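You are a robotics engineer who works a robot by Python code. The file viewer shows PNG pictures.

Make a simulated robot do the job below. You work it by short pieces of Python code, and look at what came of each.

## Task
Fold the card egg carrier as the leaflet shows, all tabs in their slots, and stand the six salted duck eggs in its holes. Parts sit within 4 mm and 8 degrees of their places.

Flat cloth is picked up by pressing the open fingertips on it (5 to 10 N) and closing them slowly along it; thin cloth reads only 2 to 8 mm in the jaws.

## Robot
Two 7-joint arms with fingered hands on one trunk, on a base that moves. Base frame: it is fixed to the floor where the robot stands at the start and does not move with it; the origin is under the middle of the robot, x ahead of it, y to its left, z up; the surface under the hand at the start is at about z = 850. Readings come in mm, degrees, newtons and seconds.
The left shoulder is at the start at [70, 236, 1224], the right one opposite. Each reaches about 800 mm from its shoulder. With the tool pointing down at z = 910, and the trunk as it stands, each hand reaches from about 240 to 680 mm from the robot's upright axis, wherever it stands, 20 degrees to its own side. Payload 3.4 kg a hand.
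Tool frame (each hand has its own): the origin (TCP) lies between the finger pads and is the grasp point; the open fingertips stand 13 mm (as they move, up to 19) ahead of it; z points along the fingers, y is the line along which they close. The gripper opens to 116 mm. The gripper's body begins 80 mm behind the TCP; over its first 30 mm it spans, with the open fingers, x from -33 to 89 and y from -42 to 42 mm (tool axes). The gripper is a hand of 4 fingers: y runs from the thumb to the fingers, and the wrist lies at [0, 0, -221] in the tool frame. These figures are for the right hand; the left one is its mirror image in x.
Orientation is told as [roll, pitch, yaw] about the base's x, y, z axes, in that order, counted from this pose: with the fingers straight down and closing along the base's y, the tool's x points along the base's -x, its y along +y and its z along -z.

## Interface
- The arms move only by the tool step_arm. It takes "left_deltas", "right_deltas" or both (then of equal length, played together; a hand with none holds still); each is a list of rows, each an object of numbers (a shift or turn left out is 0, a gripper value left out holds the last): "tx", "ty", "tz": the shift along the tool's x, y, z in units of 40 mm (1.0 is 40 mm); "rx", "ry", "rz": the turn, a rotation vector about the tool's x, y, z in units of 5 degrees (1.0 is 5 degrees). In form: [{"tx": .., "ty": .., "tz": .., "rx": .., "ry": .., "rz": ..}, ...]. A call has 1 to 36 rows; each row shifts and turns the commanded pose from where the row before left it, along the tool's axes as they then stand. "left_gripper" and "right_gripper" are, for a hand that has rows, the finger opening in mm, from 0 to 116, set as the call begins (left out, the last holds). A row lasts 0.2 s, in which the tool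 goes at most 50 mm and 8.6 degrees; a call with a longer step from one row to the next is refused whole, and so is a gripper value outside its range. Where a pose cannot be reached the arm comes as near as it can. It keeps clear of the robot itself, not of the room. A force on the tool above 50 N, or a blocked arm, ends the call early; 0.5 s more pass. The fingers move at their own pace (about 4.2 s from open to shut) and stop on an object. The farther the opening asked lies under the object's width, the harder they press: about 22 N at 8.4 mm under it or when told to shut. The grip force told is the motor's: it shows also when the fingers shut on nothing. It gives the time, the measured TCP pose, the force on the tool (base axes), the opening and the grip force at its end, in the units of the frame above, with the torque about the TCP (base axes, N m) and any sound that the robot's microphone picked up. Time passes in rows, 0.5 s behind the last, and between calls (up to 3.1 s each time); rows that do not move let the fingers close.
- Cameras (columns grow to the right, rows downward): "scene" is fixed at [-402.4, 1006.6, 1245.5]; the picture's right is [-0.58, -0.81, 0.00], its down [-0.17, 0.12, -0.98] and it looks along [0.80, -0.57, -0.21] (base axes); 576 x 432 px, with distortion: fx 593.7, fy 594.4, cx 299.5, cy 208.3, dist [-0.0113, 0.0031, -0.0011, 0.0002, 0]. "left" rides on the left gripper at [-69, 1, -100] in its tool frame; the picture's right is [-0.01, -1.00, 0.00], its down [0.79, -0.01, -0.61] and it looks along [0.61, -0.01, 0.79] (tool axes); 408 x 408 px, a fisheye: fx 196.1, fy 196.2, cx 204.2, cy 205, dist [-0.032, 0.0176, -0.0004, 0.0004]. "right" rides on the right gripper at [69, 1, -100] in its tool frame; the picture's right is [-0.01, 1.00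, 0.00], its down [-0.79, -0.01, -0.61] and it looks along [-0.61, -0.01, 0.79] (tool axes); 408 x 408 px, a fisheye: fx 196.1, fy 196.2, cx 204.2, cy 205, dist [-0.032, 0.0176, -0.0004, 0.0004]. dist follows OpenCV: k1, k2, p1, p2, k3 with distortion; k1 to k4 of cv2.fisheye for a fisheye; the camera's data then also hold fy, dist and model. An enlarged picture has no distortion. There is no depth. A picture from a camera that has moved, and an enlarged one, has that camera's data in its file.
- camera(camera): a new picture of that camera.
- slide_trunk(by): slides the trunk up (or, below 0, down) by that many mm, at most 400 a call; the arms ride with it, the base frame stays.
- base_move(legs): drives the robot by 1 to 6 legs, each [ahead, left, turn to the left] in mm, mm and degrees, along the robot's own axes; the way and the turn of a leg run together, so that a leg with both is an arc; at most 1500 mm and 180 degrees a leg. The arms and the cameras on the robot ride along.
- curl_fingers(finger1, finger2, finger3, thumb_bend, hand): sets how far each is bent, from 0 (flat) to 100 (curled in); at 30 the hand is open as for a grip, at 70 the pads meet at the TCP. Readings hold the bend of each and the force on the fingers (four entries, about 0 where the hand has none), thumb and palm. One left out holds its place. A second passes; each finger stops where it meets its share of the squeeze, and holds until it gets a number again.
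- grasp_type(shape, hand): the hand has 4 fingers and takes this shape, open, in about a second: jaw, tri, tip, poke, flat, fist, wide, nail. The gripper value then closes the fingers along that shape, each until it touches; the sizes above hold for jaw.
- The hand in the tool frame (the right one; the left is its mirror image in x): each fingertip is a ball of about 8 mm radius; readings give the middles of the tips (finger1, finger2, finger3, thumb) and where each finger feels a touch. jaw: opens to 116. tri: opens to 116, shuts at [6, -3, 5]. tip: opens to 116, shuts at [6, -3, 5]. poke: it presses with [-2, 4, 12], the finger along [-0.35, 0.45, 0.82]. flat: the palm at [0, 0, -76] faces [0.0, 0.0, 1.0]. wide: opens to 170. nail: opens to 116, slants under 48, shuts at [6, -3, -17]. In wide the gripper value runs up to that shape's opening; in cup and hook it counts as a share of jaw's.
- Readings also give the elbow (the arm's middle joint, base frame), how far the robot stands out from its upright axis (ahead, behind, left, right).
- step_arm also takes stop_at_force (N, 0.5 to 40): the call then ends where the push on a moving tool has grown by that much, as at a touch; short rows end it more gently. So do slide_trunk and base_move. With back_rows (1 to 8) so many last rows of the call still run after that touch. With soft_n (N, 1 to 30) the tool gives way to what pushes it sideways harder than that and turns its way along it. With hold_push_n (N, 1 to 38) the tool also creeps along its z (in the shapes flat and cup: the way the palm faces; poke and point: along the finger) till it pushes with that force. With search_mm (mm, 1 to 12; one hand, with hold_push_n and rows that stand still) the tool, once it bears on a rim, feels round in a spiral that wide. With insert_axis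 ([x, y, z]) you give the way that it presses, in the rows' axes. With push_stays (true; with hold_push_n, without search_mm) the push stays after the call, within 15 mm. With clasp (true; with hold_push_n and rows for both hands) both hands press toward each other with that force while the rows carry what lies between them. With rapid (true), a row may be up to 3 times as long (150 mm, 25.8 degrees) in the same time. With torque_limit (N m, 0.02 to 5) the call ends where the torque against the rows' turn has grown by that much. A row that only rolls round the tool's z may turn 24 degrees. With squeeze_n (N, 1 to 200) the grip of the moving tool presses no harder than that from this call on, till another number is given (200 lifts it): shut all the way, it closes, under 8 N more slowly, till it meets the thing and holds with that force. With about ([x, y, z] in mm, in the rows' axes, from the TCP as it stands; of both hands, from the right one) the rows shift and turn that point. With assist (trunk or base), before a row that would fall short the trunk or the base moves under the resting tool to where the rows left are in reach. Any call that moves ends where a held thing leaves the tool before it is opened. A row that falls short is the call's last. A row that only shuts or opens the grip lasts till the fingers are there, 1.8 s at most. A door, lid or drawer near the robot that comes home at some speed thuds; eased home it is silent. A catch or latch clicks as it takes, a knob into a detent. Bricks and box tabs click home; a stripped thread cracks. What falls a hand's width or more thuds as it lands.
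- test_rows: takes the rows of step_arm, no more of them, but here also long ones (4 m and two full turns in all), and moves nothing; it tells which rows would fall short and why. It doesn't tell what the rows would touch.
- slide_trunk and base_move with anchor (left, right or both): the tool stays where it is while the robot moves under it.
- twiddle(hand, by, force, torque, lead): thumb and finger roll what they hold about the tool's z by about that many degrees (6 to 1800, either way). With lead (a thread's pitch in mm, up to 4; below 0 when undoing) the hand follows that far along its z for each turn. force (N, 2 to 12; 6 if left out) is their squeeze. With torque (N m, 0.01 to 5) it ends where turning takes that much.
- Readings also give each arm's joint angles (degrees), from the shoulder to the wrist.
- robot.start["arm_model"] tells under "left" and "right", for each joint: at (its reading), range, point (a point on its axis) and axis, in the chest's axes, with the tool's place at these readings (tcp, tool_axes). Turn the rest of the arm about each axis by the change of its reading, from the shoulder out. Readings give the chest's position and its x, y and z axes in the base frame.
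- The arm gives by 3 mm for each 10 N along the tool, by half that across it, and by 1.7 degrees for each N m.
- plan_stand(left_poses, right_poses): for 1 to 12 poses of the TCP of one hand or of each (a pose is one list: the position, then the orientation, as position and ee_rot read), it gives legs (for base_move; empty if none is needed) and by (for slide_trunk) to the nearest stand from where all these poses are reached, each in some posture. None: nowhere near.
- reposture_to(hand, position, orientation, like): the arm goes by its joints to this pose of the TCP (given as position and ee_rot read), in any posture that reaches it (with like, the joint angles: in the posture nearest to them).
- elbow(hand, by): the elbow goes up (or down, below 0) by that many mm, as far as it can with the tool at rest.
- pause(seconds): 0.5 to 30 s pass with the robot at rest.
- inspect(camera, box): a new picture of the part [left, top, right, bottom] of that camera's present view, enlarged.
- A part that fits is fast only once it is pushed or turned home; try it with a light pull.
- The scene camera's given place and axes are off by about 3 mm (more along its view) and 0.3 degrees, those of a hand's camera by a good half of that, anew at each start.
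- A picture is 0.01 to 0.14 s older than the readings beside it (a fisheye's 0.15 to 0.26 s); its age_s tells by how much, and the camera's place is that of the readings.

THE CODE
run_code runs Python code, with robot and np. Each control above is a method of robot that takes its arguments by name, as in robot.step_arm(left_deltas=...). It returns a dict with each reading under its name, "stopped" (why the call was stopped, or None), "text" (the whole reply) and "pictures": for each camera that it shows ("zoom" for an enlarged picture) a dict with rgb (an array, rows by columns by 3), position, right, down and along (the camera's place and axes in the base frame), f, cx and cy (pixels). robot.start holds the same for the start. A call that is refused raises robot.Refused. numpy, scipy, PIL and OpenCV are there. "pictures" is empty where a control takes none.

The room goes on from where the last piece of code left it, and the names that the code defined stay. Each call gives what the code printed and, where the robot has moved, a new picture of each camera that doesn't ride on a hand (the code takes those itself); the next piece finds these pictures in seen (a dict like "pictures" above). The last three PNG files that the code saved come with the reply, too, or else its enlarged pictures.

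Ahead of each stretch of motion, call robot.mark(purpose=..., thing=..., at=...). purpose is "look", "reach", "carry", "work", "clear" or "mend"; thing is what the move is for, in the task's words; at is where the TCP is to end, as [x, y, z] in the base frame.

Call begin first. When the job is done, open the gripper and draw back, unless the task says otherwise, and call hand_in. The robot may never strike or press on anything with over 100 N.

Request:
begin()

```text
The code runs in /workdir/runs/start0.
time_s: 0.0
left_position: [370.5, 415.4, 1132.9]
left_ee_rot: [0.0, 0.0, -0.1]
left_contact_force: [0.3, 0.1, 0.1]
left_moment: [-0.02, -0.03, 0.01]
left_grip_width: 115.6
left_grip_force: 0.1
left_shape: jaw
left_bend: [30.0, 30.0, 30.0, 30.0]
left_finger forces: [0.1, 0.1, 0.1, 0.0, 0.1, 0.0]
left_fingertips: [[-18.9, 66.6, 4.8], [18.2, 66.1, 5.7], [19.3, -66.1, 5.2], [-19.1, -65.4, 4.7]]
left_joint angles: [10.4, 128.7, -9.2, 112.2, -53.2, 79.5, -78.1]
left_elbow: [67.0, 452.5, 1392.0]
right_position: [474.3, -7.1, 1180.0]
right_ee_rot: [0.0, 0.0, 0.0]
right_contact_force: [0.4, -0.5, 0.6]
right_moment: [0.03, -0.01, -0.03]
right_grip_width: 115.9
right_grip_force: 0.0
right_shape: jaw
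right_bend: [30.0, 30.0, 30.0, 30.0]
right_finger forces: [0.1, 0.0, 0.0, 0.0, 0.0, 0.1]
right_fingertips: [[18.5, 66.8, 5.1], [-18.6, 65.7, 4.6], [-18.4, -66.0, 4.7], [19.1, -65.9, 5.9]]
right_joint angles: [129.8, 9.1, -112.4, 74.6, -48.6, 88.5, 147.0]
right_elbow: [288.9, -256.8, 1388.6]
trunk travel left (down, up): [-731.0, 209.0]
robot x, y, heading: [-1.0, -3.9, -0.0]
stands out: [523.0, 263.0, 525.0, 324.0]
chest position: [2.9, 1.8, 1224.6]
chest axes: [[1.0, 0.0, -0.0023], [0.0, 1.0, -0.0014], [0.0023, 0.0014, 1.0]]
at 0 s; pictures: scene
```

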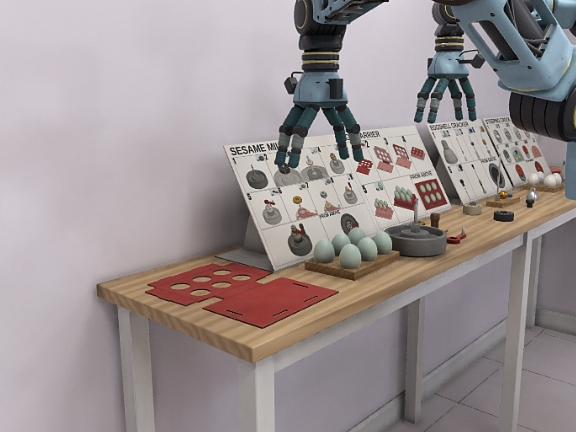

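```python
from PIL import Image
import cv2
print(robot.start.keys())
def save(p,name,scale=1):
    im=Image.fromarray(np.asarray(p['rgb']).astype(np.uint8))
    if scale!=1: im=im.resize((int(im.width*scale),int(im.height*scale)),Image.LANCZOS)
    im.save(name)
r=robot.inspect(camera='scene',box=[340,115,460,235]); save(r['pictures']['zoom'],'a.png',1.6); print({k:v for k,v in r['pictures']['zoom'].items() if k!='rgb'}, r['pictures']['zoom']['rgb'].shape)
r=robot.camera(camera='left'); save(r['pictures']['left'],'b.png',2); L0=r['pictures']['left']
print({k:v for k,v in L0.items() if k!='rgb'})
r=robot.camera(camera='right'); save(r['pictures']['right'],'c.png',2); R0=r['pictures']['right']
```

```text
dict_keys(['stopped', 'text', 'time_s', 'left_position', 'left_ee_rot', 'left_contact_force', 'left_moment', 'left_grip_width', 'left_grip_force', 'left_shape', 'left_bend', 'left_finger forces', 'left_fingertips', 'left_joint angles', 'left_elbow', 'right_position', 'right_ee_rot', 'right_contact_force', 'right_moment', 'right_grip_width', 'right_grip_force', 'right_shape', 'right_bend', 'right_finger forces', 'right_fingertips', 'right_joint angles', 'right_elbow', 'trunk travel left (down, up)', 'robot x, y, heading', 'stands out', 'chest position', 'chest axes', 'pictures', 'arm_model'])
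{'position': array([-402.4, 1006.6, 1245.5]), 'right': array([-0.5821, -0.8131,  0.    ]), 'down': array([-0.167 ,  0.1196, -0.9787]), 'along': array([ 0.7958, -0.5697, -0.2054]), 'f': 2153.1, 'cx': -76.7, 'cy': 338.0, 'age_s': 0.125} (435, 576, 3)
{'position': array([ 439.6,  416. , 1234.3]), 'right': array([ 9.3e-03, -1.0e+00,  5.0e-04]), 'down': array([-0.794 , -0.0071,  0.6078]), 'along': array([-0.6078, -0.0061, -0.794 ]), 'f': 196.1, 'cx': 204.2, 'cy': 205.0, 'fy': 196.2, 'dist': array([-0.032 ,  0.0176, -0.0004,  0.0004]), 'model': 'fisheye', 'age_s': 0.189}
at 0 s; pictures: a.png, b.png, c.png
```

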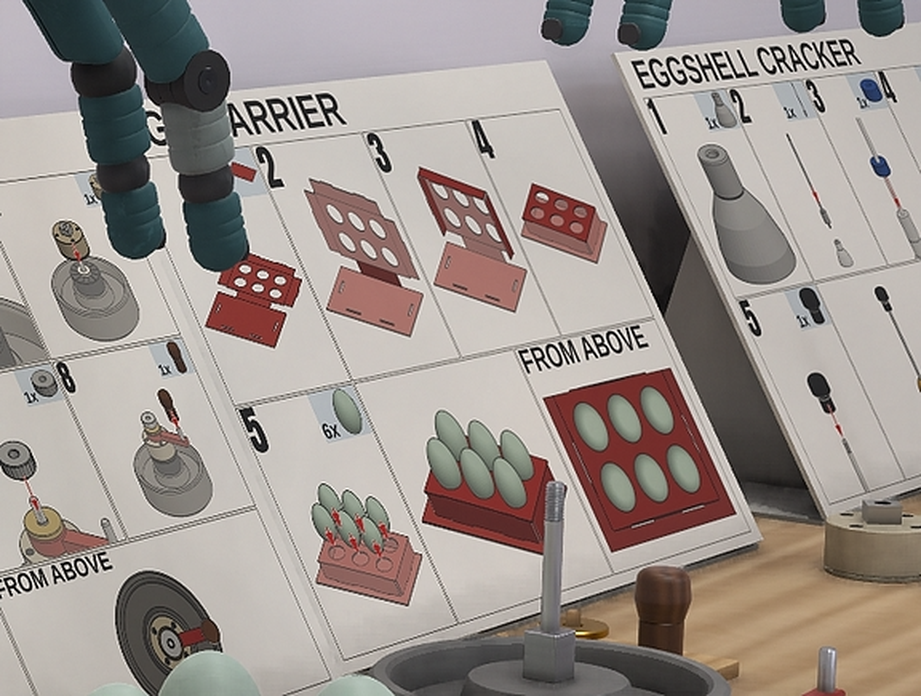

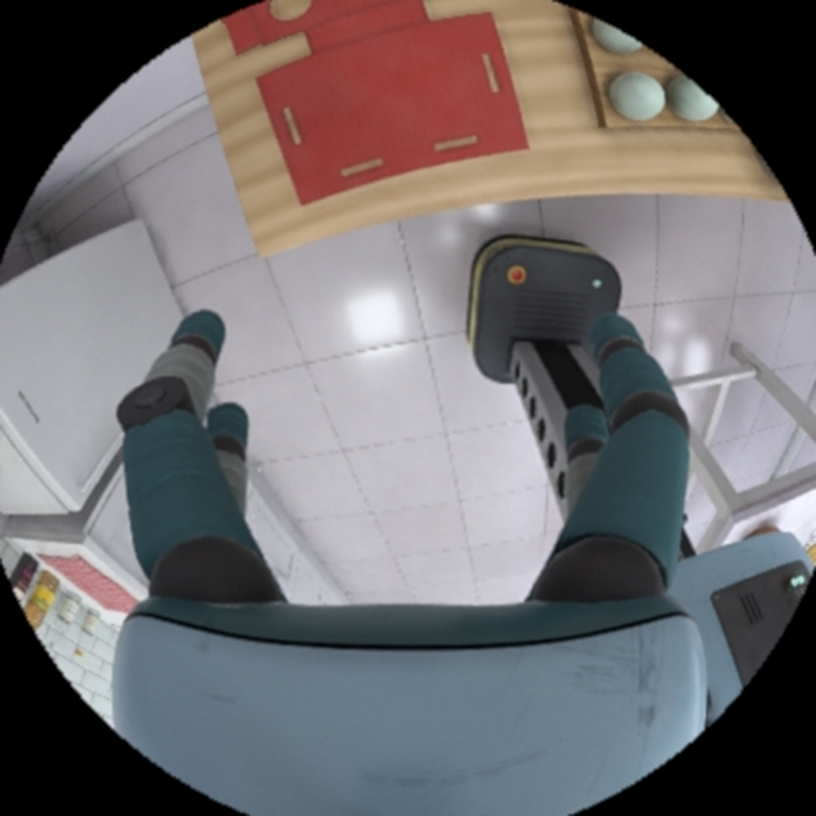

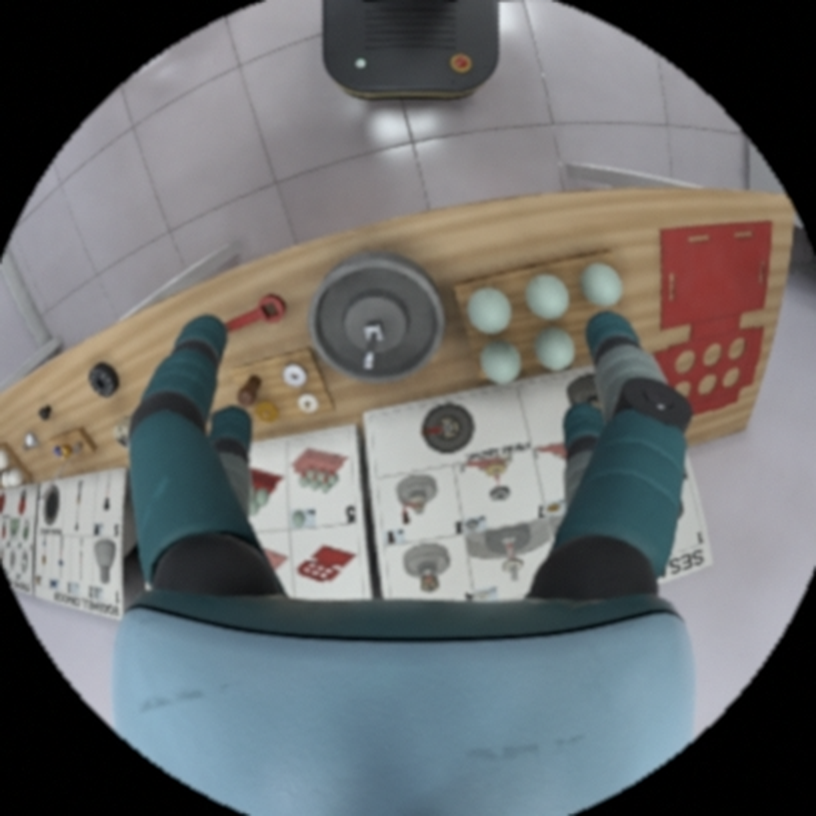

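```python
def zoom(cam,box,name=None,scale=1.6):
    r=robot.inspect(camera=cam,box=box); p=r['pictures']['zoom']
    if name: save(p,name,scale)
    return p
p=zoom('scene',[352,135,402,180],'a.png',2)
p=zoom('scene',[385,135,435,180],'b.png',2)
p=zoom('scene',[365,175,455,225],'c.png',2)
```

```text
at 0 s; pictures: a.png, b.png, c.png
```

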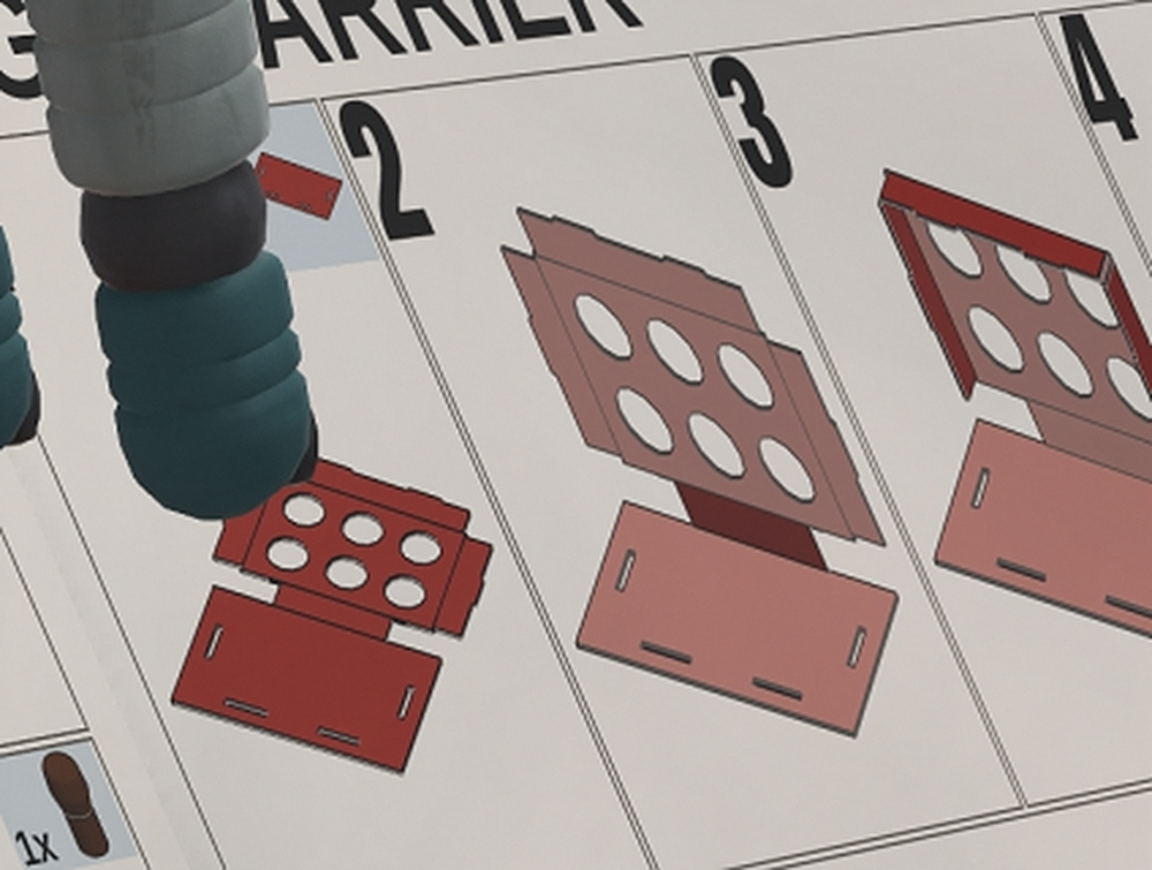

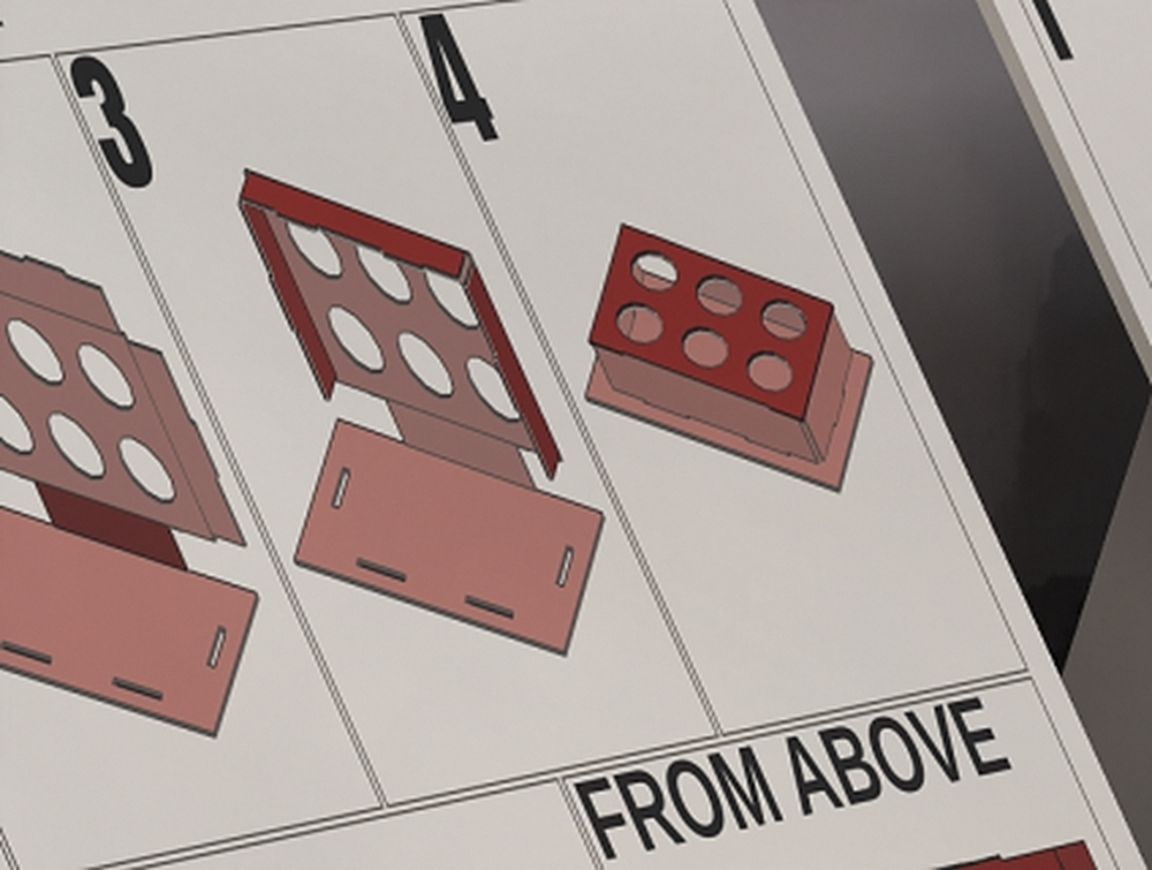

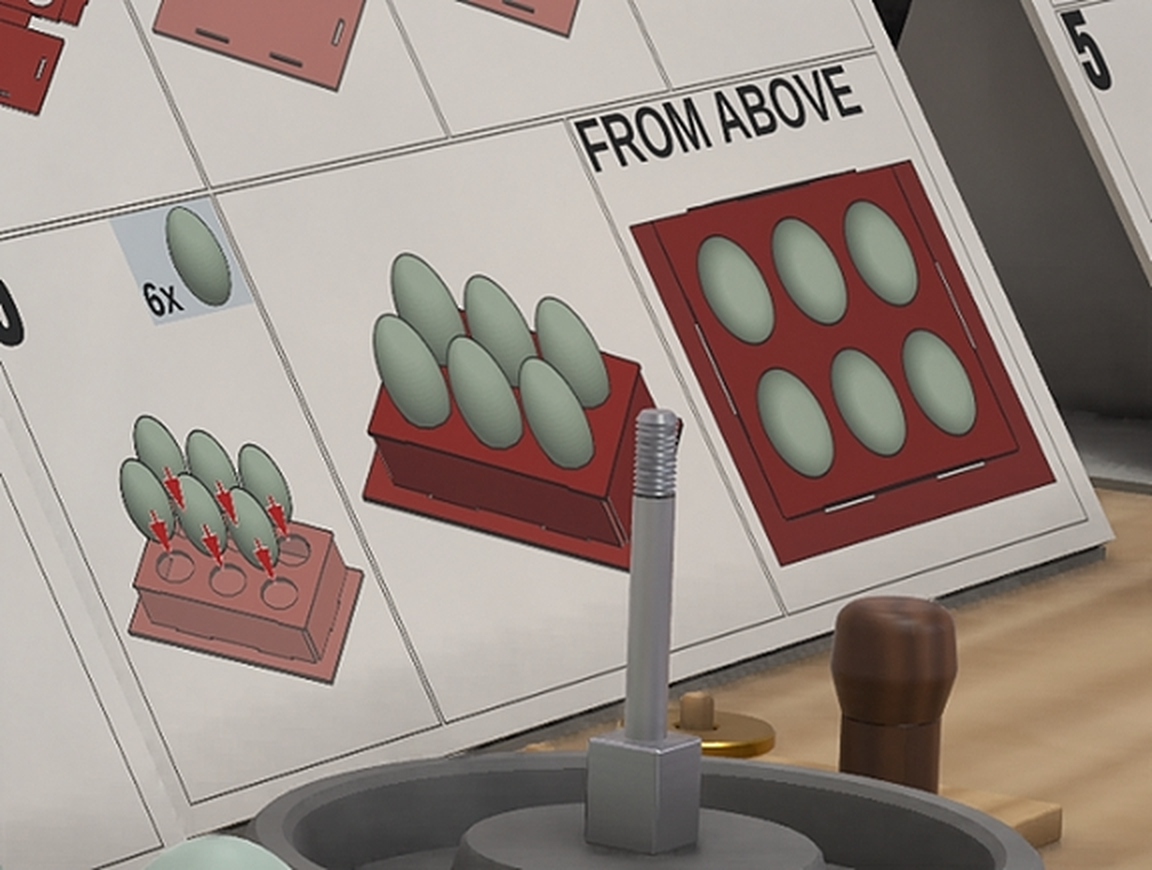

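```python
Zc=zoom('scene',[135,235,345,345],'a.png',2.2)
Zd=zoom('scene',[140,245,275,320],'b.png',2.2)
Ze=zoom('scene',[195,260,345,335],'c.png',2.2)
for p in (Zc,Zd,Ze): print({k:v for k,v in p.items() if k!='rgb'}, p['rgb'].shape)
```

```text
{'position': array([-402.4, 1006.6, 1245.5]), 'right': array([-0.5821, -0.8131,  0.    ]), 'down': array([-0.167 ,  0.1196, -0.9787]), 'along': array([ 0.7958, -0.5697, -0.2054]), 'f': 1625.0, 'cx': 451.2, 'cy': -6.4, 'age_s': 0.125} (435, 576, 3)
{'position': array([-402.4, 1006.6, 1245.5]), 'right': array([-0.5821, -0.8131,  0.    ]), 'down': array([-0.167 ,  0.1196, -0.9787]), 'along': array([ 0.7958, -0.5697, -0.2054]), 'f': 2528.6, 'cx': 680.3, 'cy': -98.7, 'age_s': 0.125} (435, 576, 3)
{'position': array([-402.4, 1006.6, 1245.5]), 'right': array([-0.5821, -0.8131,  0.    ]), 'down': array([-0.167 ,  0.1196, -0.9787]), 'along': array([ 0.7958, -0.5697, -0.2054]), 'f': 2276.2, 'cx': 401.3, 'cy': -124.4, 'age_s': 0.125} (435, 576, 3)
at 0 s; pictures: a.png, b.png, c.png
```

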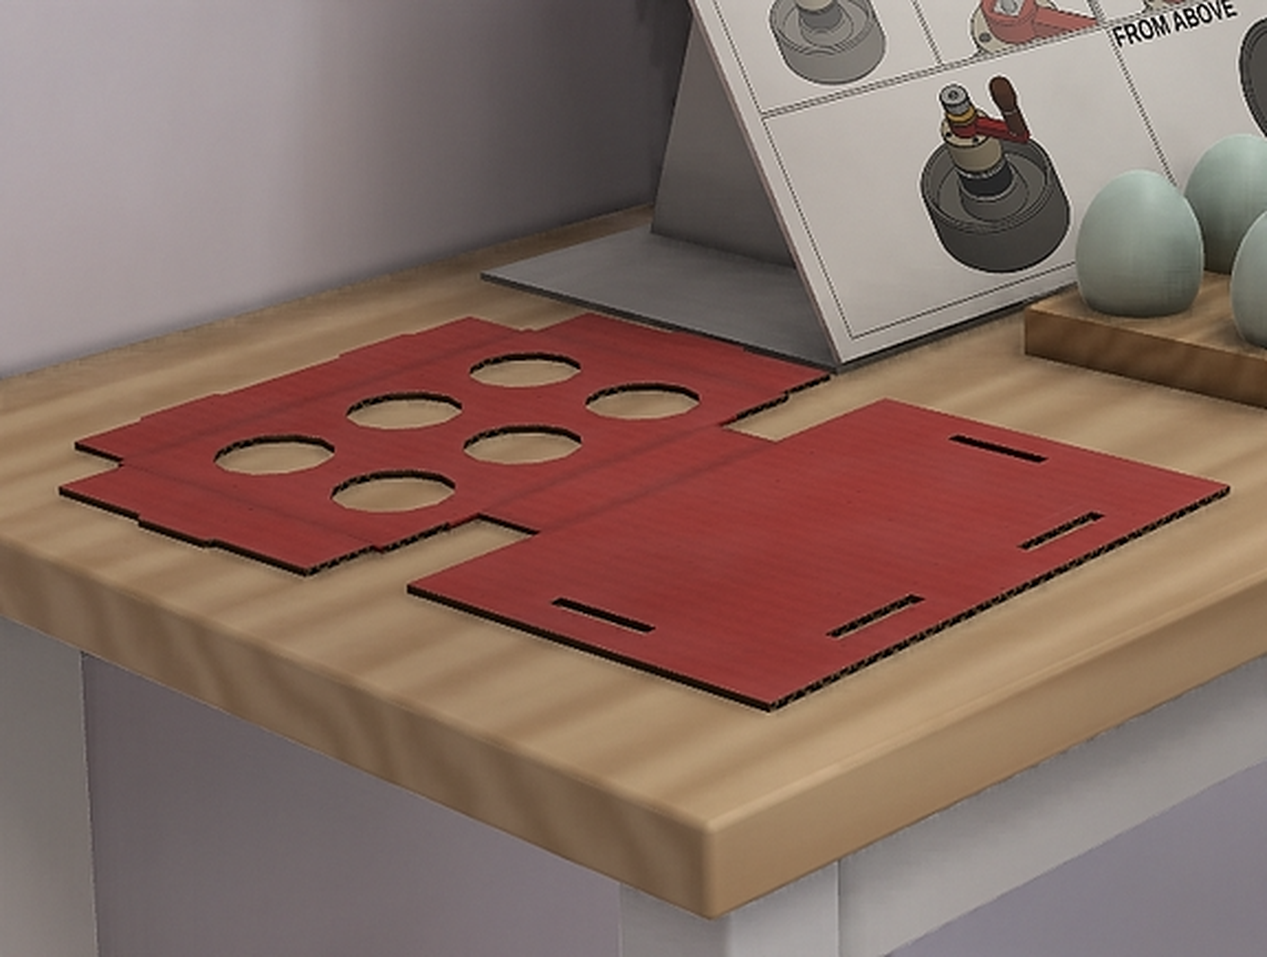

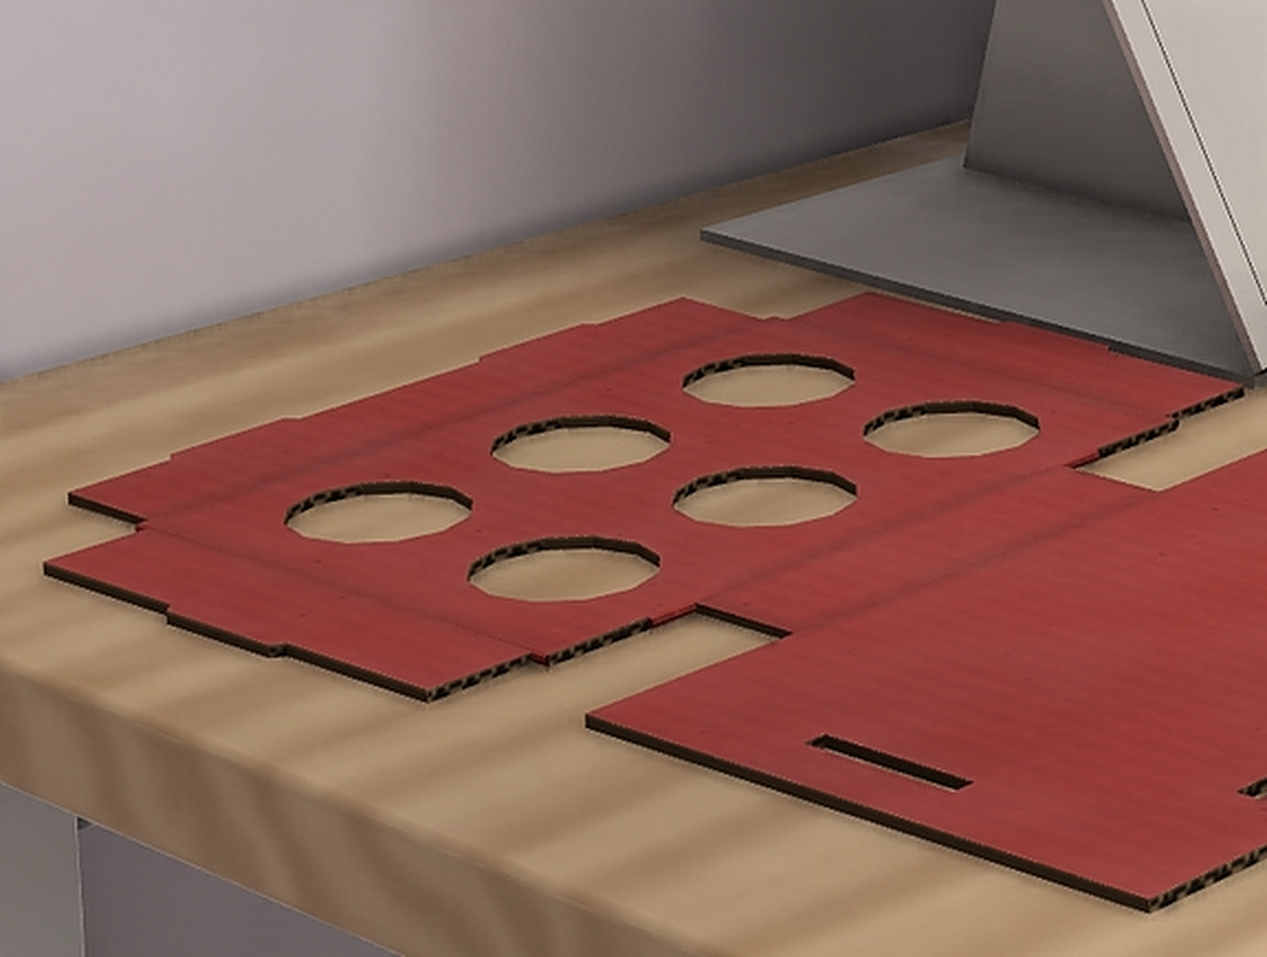

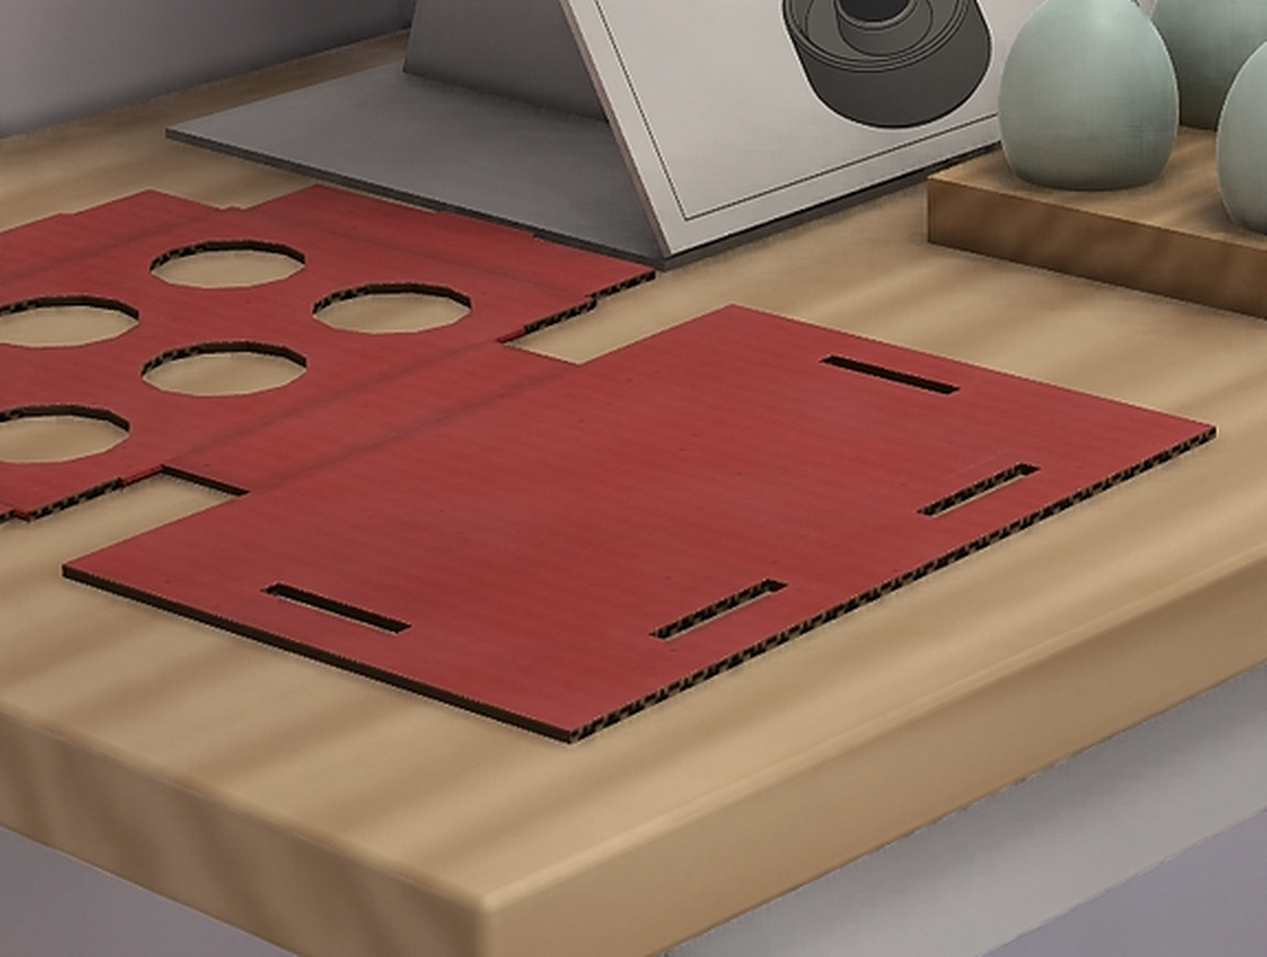

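```python
from scipy.spatial.transform import Rotation as Rot
from PIL import ImageDraw
def proj(p,P):
    P=np.asarray(P,float); d=P-np.asarray(p['position'])
    x=d@np.asarray(p['right']); y=d@np.asarray(p['down']); z=d@np.asarray(p['along'])
    fx=p['f']; fy=p.get('fy',fx)
    if p.get('model')=='fisheye':
        r=np.hypot(x,y); th=np.arctan2(r,z); k=p['dist']
        td=th*(1+k[0]*th**2+k[1]*th**4+k[2]*th**6+k[3]*th**8)
        u=x/np.maximum(r,1e-9)*td; v=y/np.maximum(r,1e-9)*td
    else:
        u=x/z; v=y/z
        if p.get('dist') is not None:
            k1,k2,p1,p2,k3=p['dist']; r2=u*u+v*v; f=1+k1*r2+k2*r2**2+k3*r2**3
            u,v=u*f+2*p1*u*v+p2*(r2+2*u*u), v*f+p1*(r2+2*v*v)+2*p2*u*v
    return np.stack([fx*u+p['cx'],fy*v+p['cy']],-1)
def ray(p,uv):
    uv=np.asarray(uv,float); fx=p['f']; fy=p.get('fy',fx)
    u=(uv[...,0]-p['cx'])/fx; v=(uv[...,1]-p['cy'])/fy
    if p.get('model')=='fisheye':
        td=np.hypot(u,v); th=td.copy(); k=p['dist']
        for i in range(20): th=td/(1+k[0]*th**2+k[1]*th**4+k[2]*th**6+k[3]*th**8)
        s=np.sin(th)/np.maximum(td,1e-9); x,y,z=u*s,v*s,np.cos(th)
    else:
        if p.get('dist') is not None:
            k1,k2,p1,p2,k3=p['dist']; u0,v0=u,v
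            for i in range(10):
                r2=u*u+v*v; f=1+k1*r2+k2*r2**2+k3*r2**3
                u,v=(u0-2*p1*u*v-p2*(r2+2*u*u))/f,(v0-p1*(r2+2*v*v)-2*p2*u*v)/f
        x,y,z=u,v,np.ones_like(u)
    d=np.asarray(x)[...,None]*np.asarray(p['right'])+np.asarray(y)[...,None]*np.asarray(p['down'])+np.asarray(z)[...,None]*np.asarray(p['along'])
    return d/np.linalg.norm(d,axis=-1,keepdims=True)
def onz(p,uv,z):
    d=ray(p,uv); o=np.asarray(p['position']); t=(z-o[2])/d[...,2]
    return o+d*np.asarray(t)[...,None]
def tri(obs):
    A=np.zeros((3,3)); b=np.zeros(3)
    for p,uv in obs:
        d=ray(p,uv); M=np.eye(3)-np.outer(d,d); A+=M; b+=M@np.asarray(p['position'])
    X=np.linalg.solve(A,b)
    return X,[float(np.linalg.norm(np.cross(X-p['position'],ray(p,uv)))) for p,uv in obs]
def ortho(p,x0,x1,y0,y1,z,s=3,grid=20):
    # image: up=+x, left=+y
    xs=x1-(np.arange(int((x1-x0)*s))+.5)/s; ys=y1-(np.arange(int((y1-y0)*s))+.5)/s
    X,Y=np.meshgrid(xs,ys,indexing='ij')
    uv=proj(p,np.stack([X,Y,np.full_like(X,z)],-1)).astype(np.float32)
    im=cv2.remap(np.asarray(p['rgb']).astype(np.uint8),uv[...,0],uv[...,1],cv2.INTER_CUBIC)
    im=Image.fromarray(im); d=ImageDraw.Draw(im,'RGBA')
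    if grid:
        for x in range(int(np.ceil(x0/grid)*grid),int(x1),grid):
            d.line([(0,(x1-x)*s),(im.width,(x1-x)*s)],fill=(255,255,255,60)); d.text((2,(x1-x)*s),str(x),fill=(0,0,255,255))
        for y in range(int(np.ceil(y0/grid)*grid),int(y1),grid):
            d.line([((y1-y)*s,0),((y1-y)*s,im.height)],fill=(255,255,255,60)); d.text(((y1-y)*s,2),str(y),fill=(0,0,255,255))
    return im
np.set_printoptions(precision=1,suppress=True)
S0=robot.start['pictures']['scene']
ortho(Zc,250,720,260,680,853,2.4).save('a.png')
ZL=zoom('left',[90,0,290,130],'b.png',2)
print({k:v for k,v in ZL.items() if k!='rgb'},ZL['rgb'].shape)
ZR=zoom('right',[305,95,400,220],'c.png',2)
print({k:v for k,v in ZR.items() if k!='rgb'},ZR['rgb'].shape)
```

```text
{'position': array([ 439.6,  416. , 1234.3]), 'right': array([ 0., -1.,  0.]), 'down': array([-0.8, -0. ,  0.6]), 'along': array([-0.6, -0. , -0.8]), 'f': 95.1, 'cx': 203.8, 'cy': 203.8, 'age_s': 0.189} (408, 408, 3)
{'position': array([ 405.4,   -7.5, 1279.9]), 'right': array([ 0.,  1., -0.]), 'down': array([ 0.8, -0. ,  0.6]), 'along': array([ 0.6, -0. , -0.8]), 'f': 179.9, 'cx': 22.0, 'cy': 385.6, 'age_s': 0.251} (408, 408, 3)
at 0 s; pictures: a.png, b.png, c.png
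```

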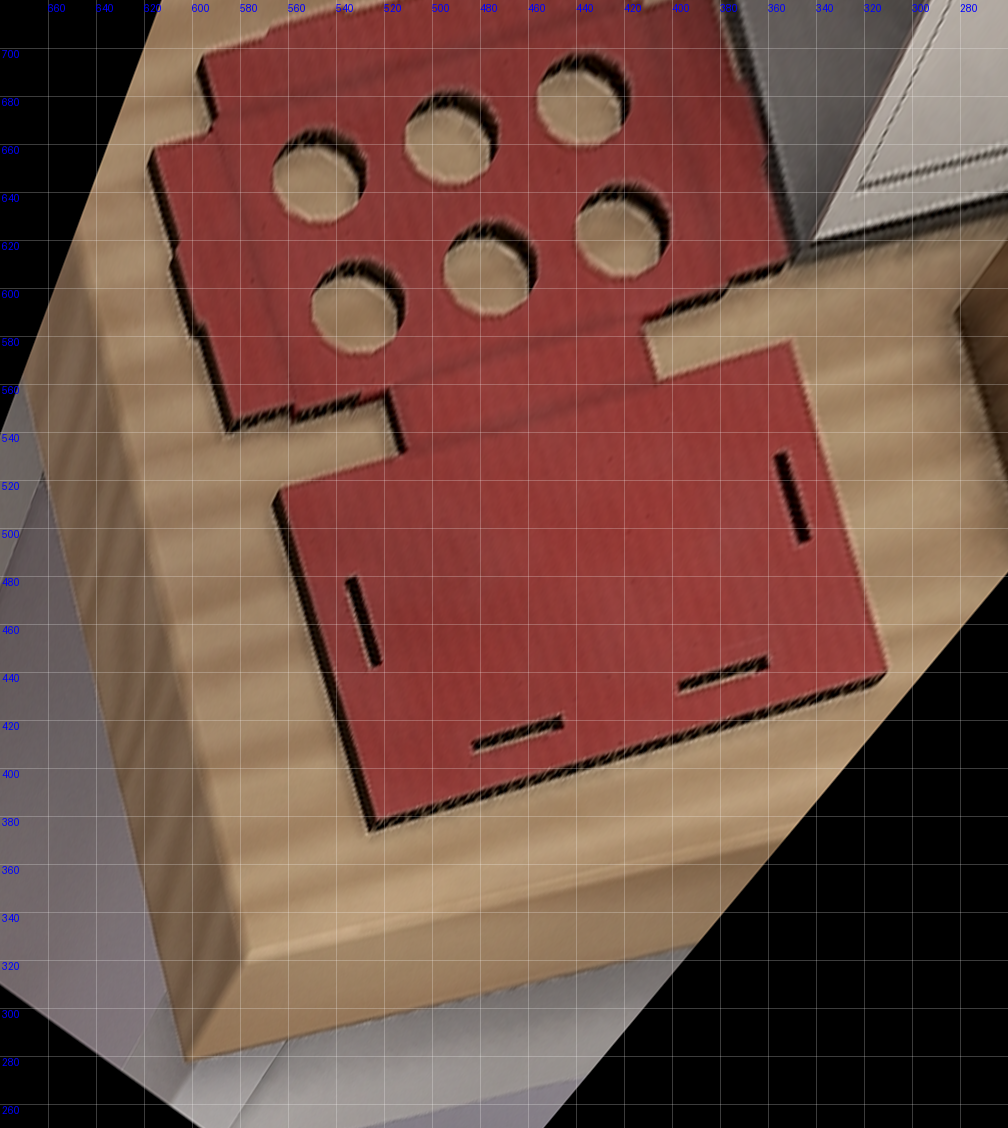

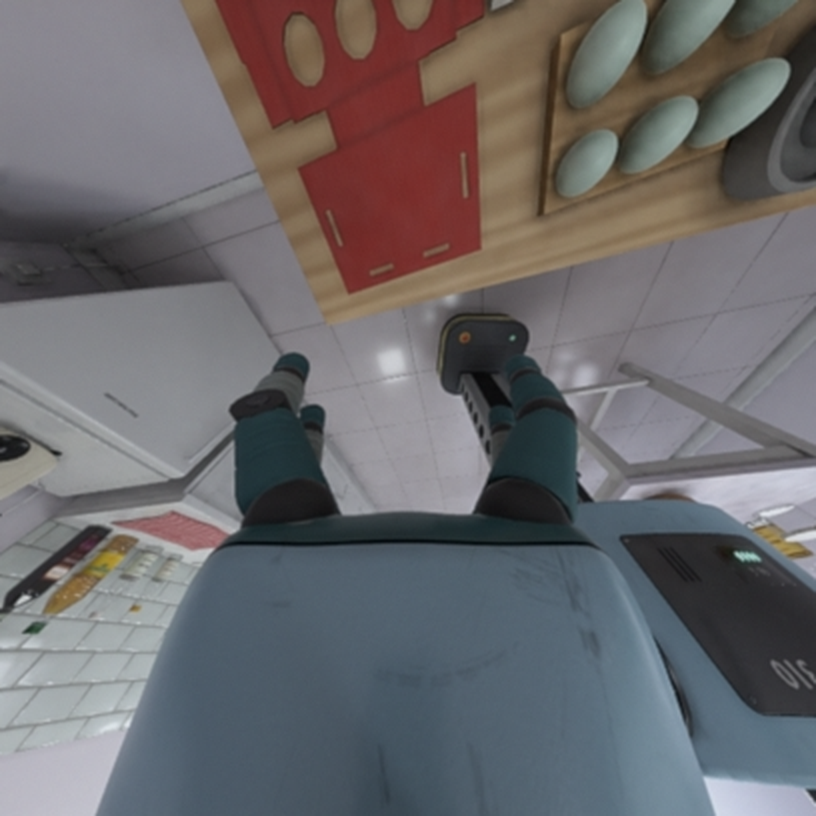

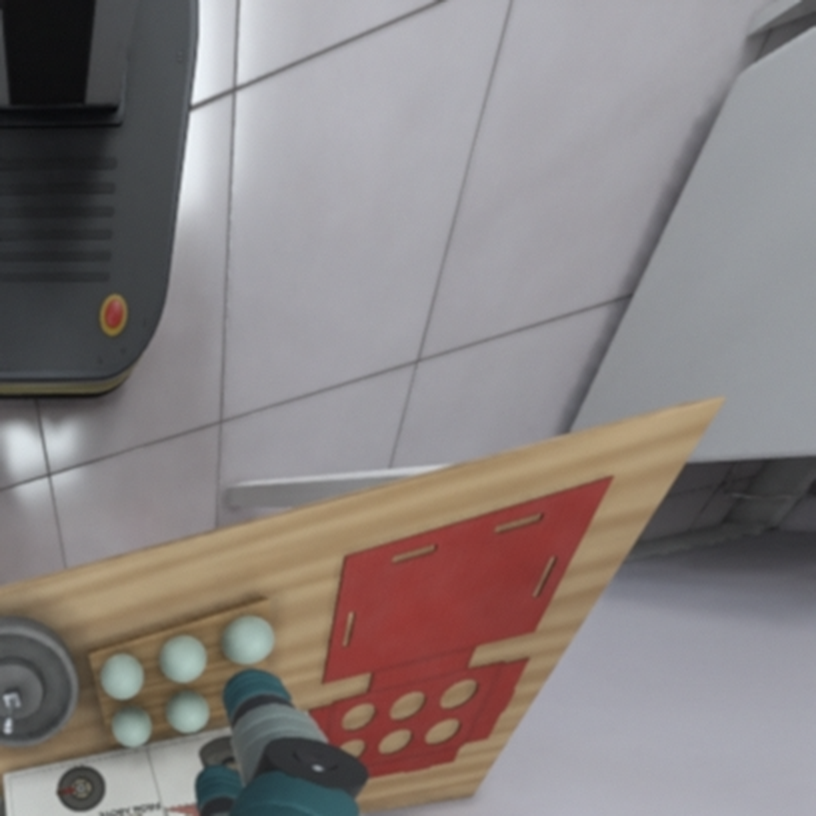

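```python
def px(u,v,s): return [(u+.5)/s-.5,(v+.5)/s-.5]
C={'FL':[(Ze,px(572,730,2.2)),(ZL,px(347,294,2)),(ZR,px(613,476,2)),(L0,px(302,205,2))],
'FR':[(Ze,px(1216,427,2.2)),(ZL,px(481,249,2)),(ZR,px(344,556,2)),(L0,px(529,149,2))],
'BL':[(Ze,px(62,565,2.2)),(ZL,px(298,168,2)),(ZR,px(535,631,2)),(L0,px(257,77,2))],
'BR':[(Ze,px(731,304,2.2)),(ZL,px(476,83,2)),(ZR,px(324,683,2)),(L0,px(493,12,2))]}
for k,o in C.items():
    print(k,tri(o), [onz(p,uv,853) for p,uv in o])
ortho(ZL,300,760,260,680,853,2.4).save('a.png')
ortho(ZR,300,760,260,680,853,2.4).save('b.png')
```

```text
FL (array([393.7, 519. , 847.7]), [5.2303715190479165, 3.611930497693325, 0.3934343113811308, 1.693920486901574]) [array([378.4, 522.5, 853. ]), array([395.4, 521.1, 853. ]), array([394.2, 512.8, 853. ]), array([395.8, 518.3, 853. ])]
FR (array([456.1, 301. , 846.6]), [3.502654892944159, 1.5804212882328406, 1.3287954729035687, 1.0497404581243515]) [array([439.2, 310.5, 853. ]), array([457.1, 303.7, 853. ]), array([455.7, 298. , 853. ]), array([456.6, 303.6, 853. ])]
BL (array([534.4, 558.5, 848.1]), [4.006995010830631, 1.8833791398193782, 1.603158282744531, 2.1631169688035863]) [array([515.4, 564. , 853. ]), array([534.6, 558. , 853. ]), array([532. , 553.9, 853. ]), array([535.3, 557.4, 853. ])]
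BR (array([596.3, 341.9, 848.7]), [3.694645574200578, 1.5697043817124354, 2.513273635140084, 2.254176021674086]) [array([577.4, 351.4, 853. ]), array([596.2, 343. , 853. ]), array([593.6, 341.2, 853. ]), array([596.9, 342.1, 853. ])]
at 0 s; pictures: a.png, b.png
```

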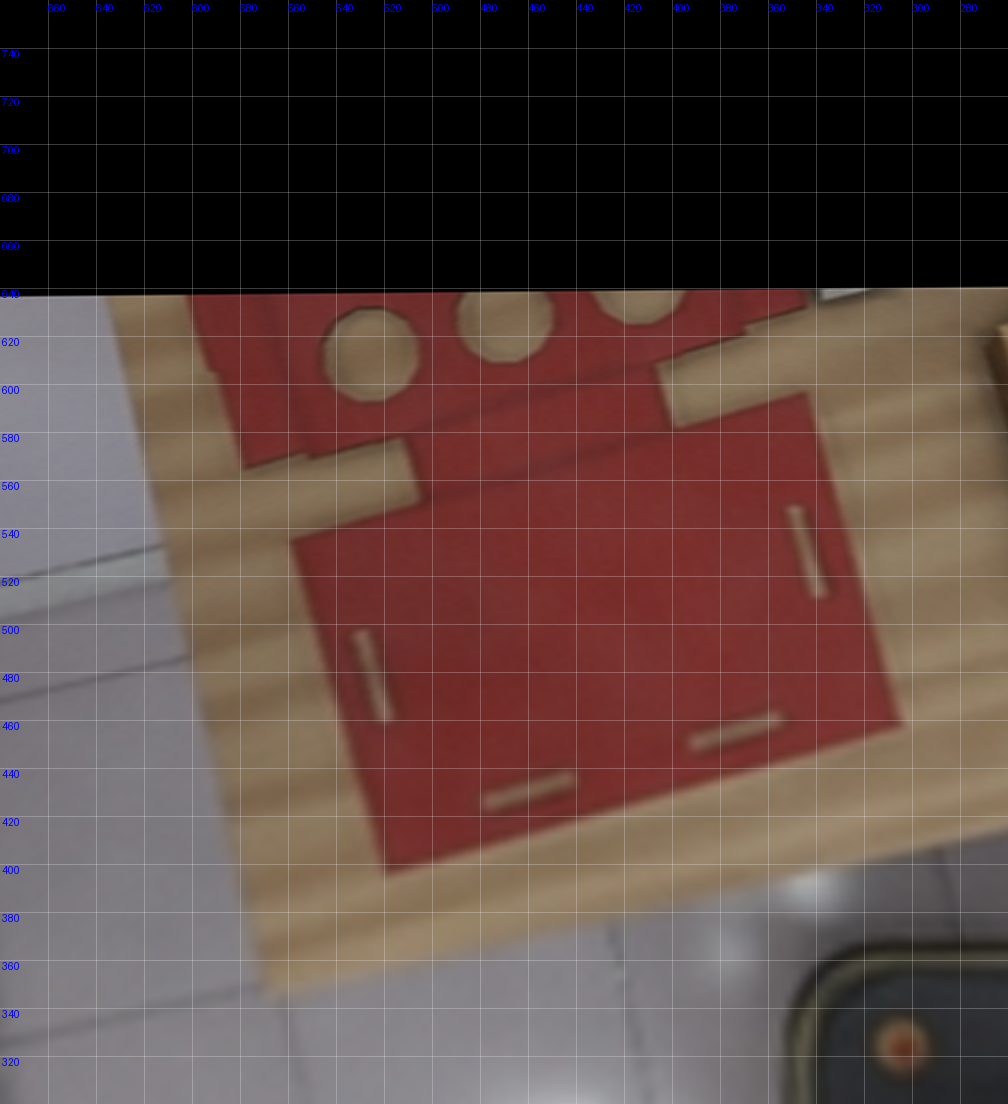

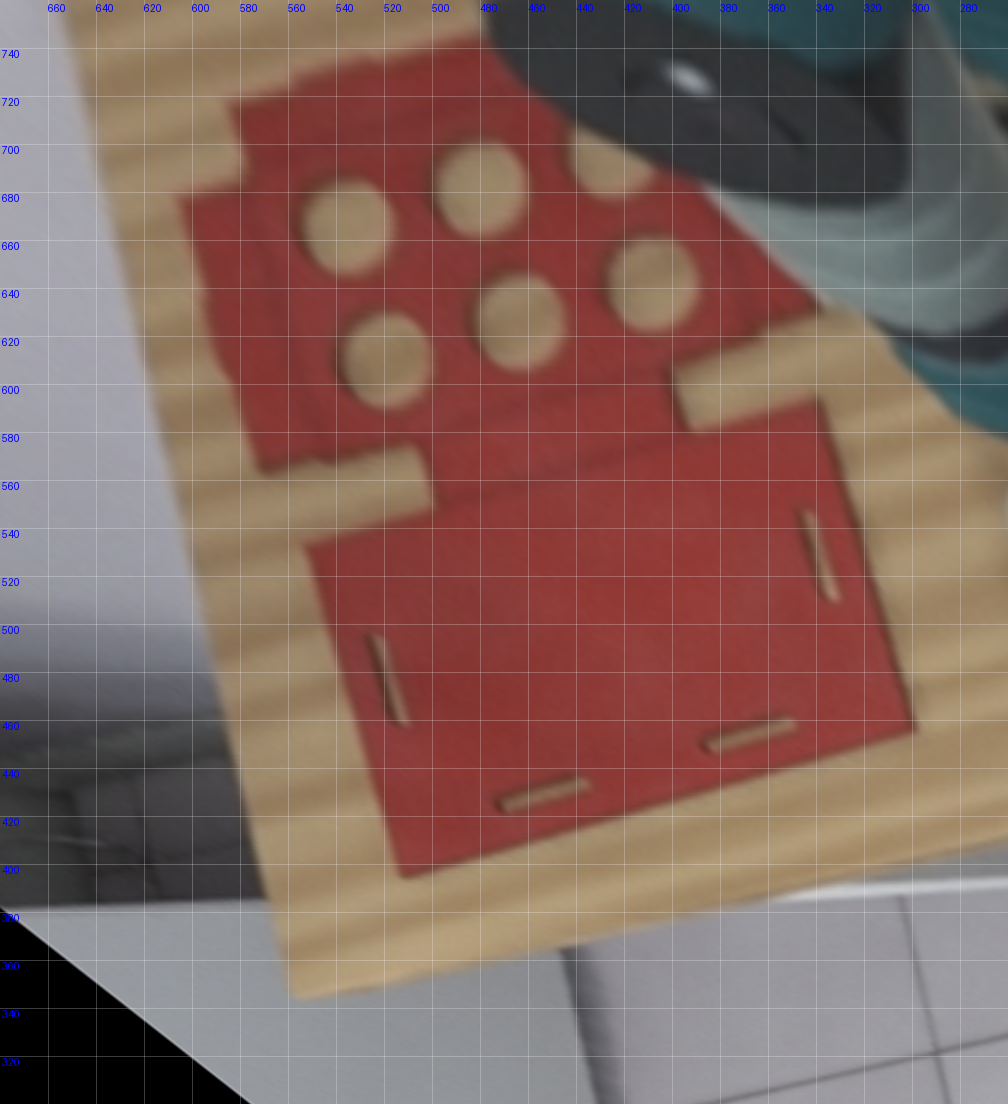

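```python
np.set_printoptions(precision=2,suppress=True)
class Fr:
    def __init__(s,o,yaw):
        s.o=np.array(o,float); s.yaw=yaw; s.R=Rot.from_euler('z',yaw,degrees=True).as_matrix()
    def w(s,p): return np.asarray(p,float)@s.R.T+s.o
    def l(s,P): return (np.asarray(P,float)-s.o)@s.R
def orthoF(p,F,x0,x1,y0,y1,z,s=3,grid=20):
    q=dict(p); q['position']=F.l(p['position'])
    for k in ('right','down','along'): q[k]=np.asarray(p[k])@F.R
    return ortho(q,x0,x1,y0,y1,z,s,grid)
pts={k:onz(o[0][0],o[0][1],846) for k,o in C.items()}; print(pts)
o=(pts['BL']+pts['BR'])/2; d=pts['BL']-pts['BR']+pts['FL']-pts['FR']; yaw=np.degrees(np.arctan2(-d[0],d[1])); print(o,yaw,np.linalg.norm(d)/2)
d=pts['BL']+pts['BR']-pts['FL']-pts['FR']; print(np.degrees(np.arctan2(d[1],d[0])),np.linalg.norm(d)/2)
Fs=Fr(o,yaw)
orthoF(Zd,Fs,-20,220,-150,170,0,4,10).save('a.png')
orthoF(Ze,Fs,-200,40,-150,170,0,4,10).save('b.png')
Zw=zoom('scene',[80,120,420,375],'c.png',2.2)
```

```text
{'FL': array([392.29, 513.83, 846.  ]), 'FR': array([454.21, 298.04, 846.  ]), 'BL': array([531.8 , 556.13, 846.  ]), 'BR': array([594.86, 339.7 , 846.  ])}
[563.33 447.91 846.  ] 16.127351012828417 224.9618164906206
16.681303350430234 146.2394027938722
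at 0 s; pictures: a.png, b.png, c.png
```

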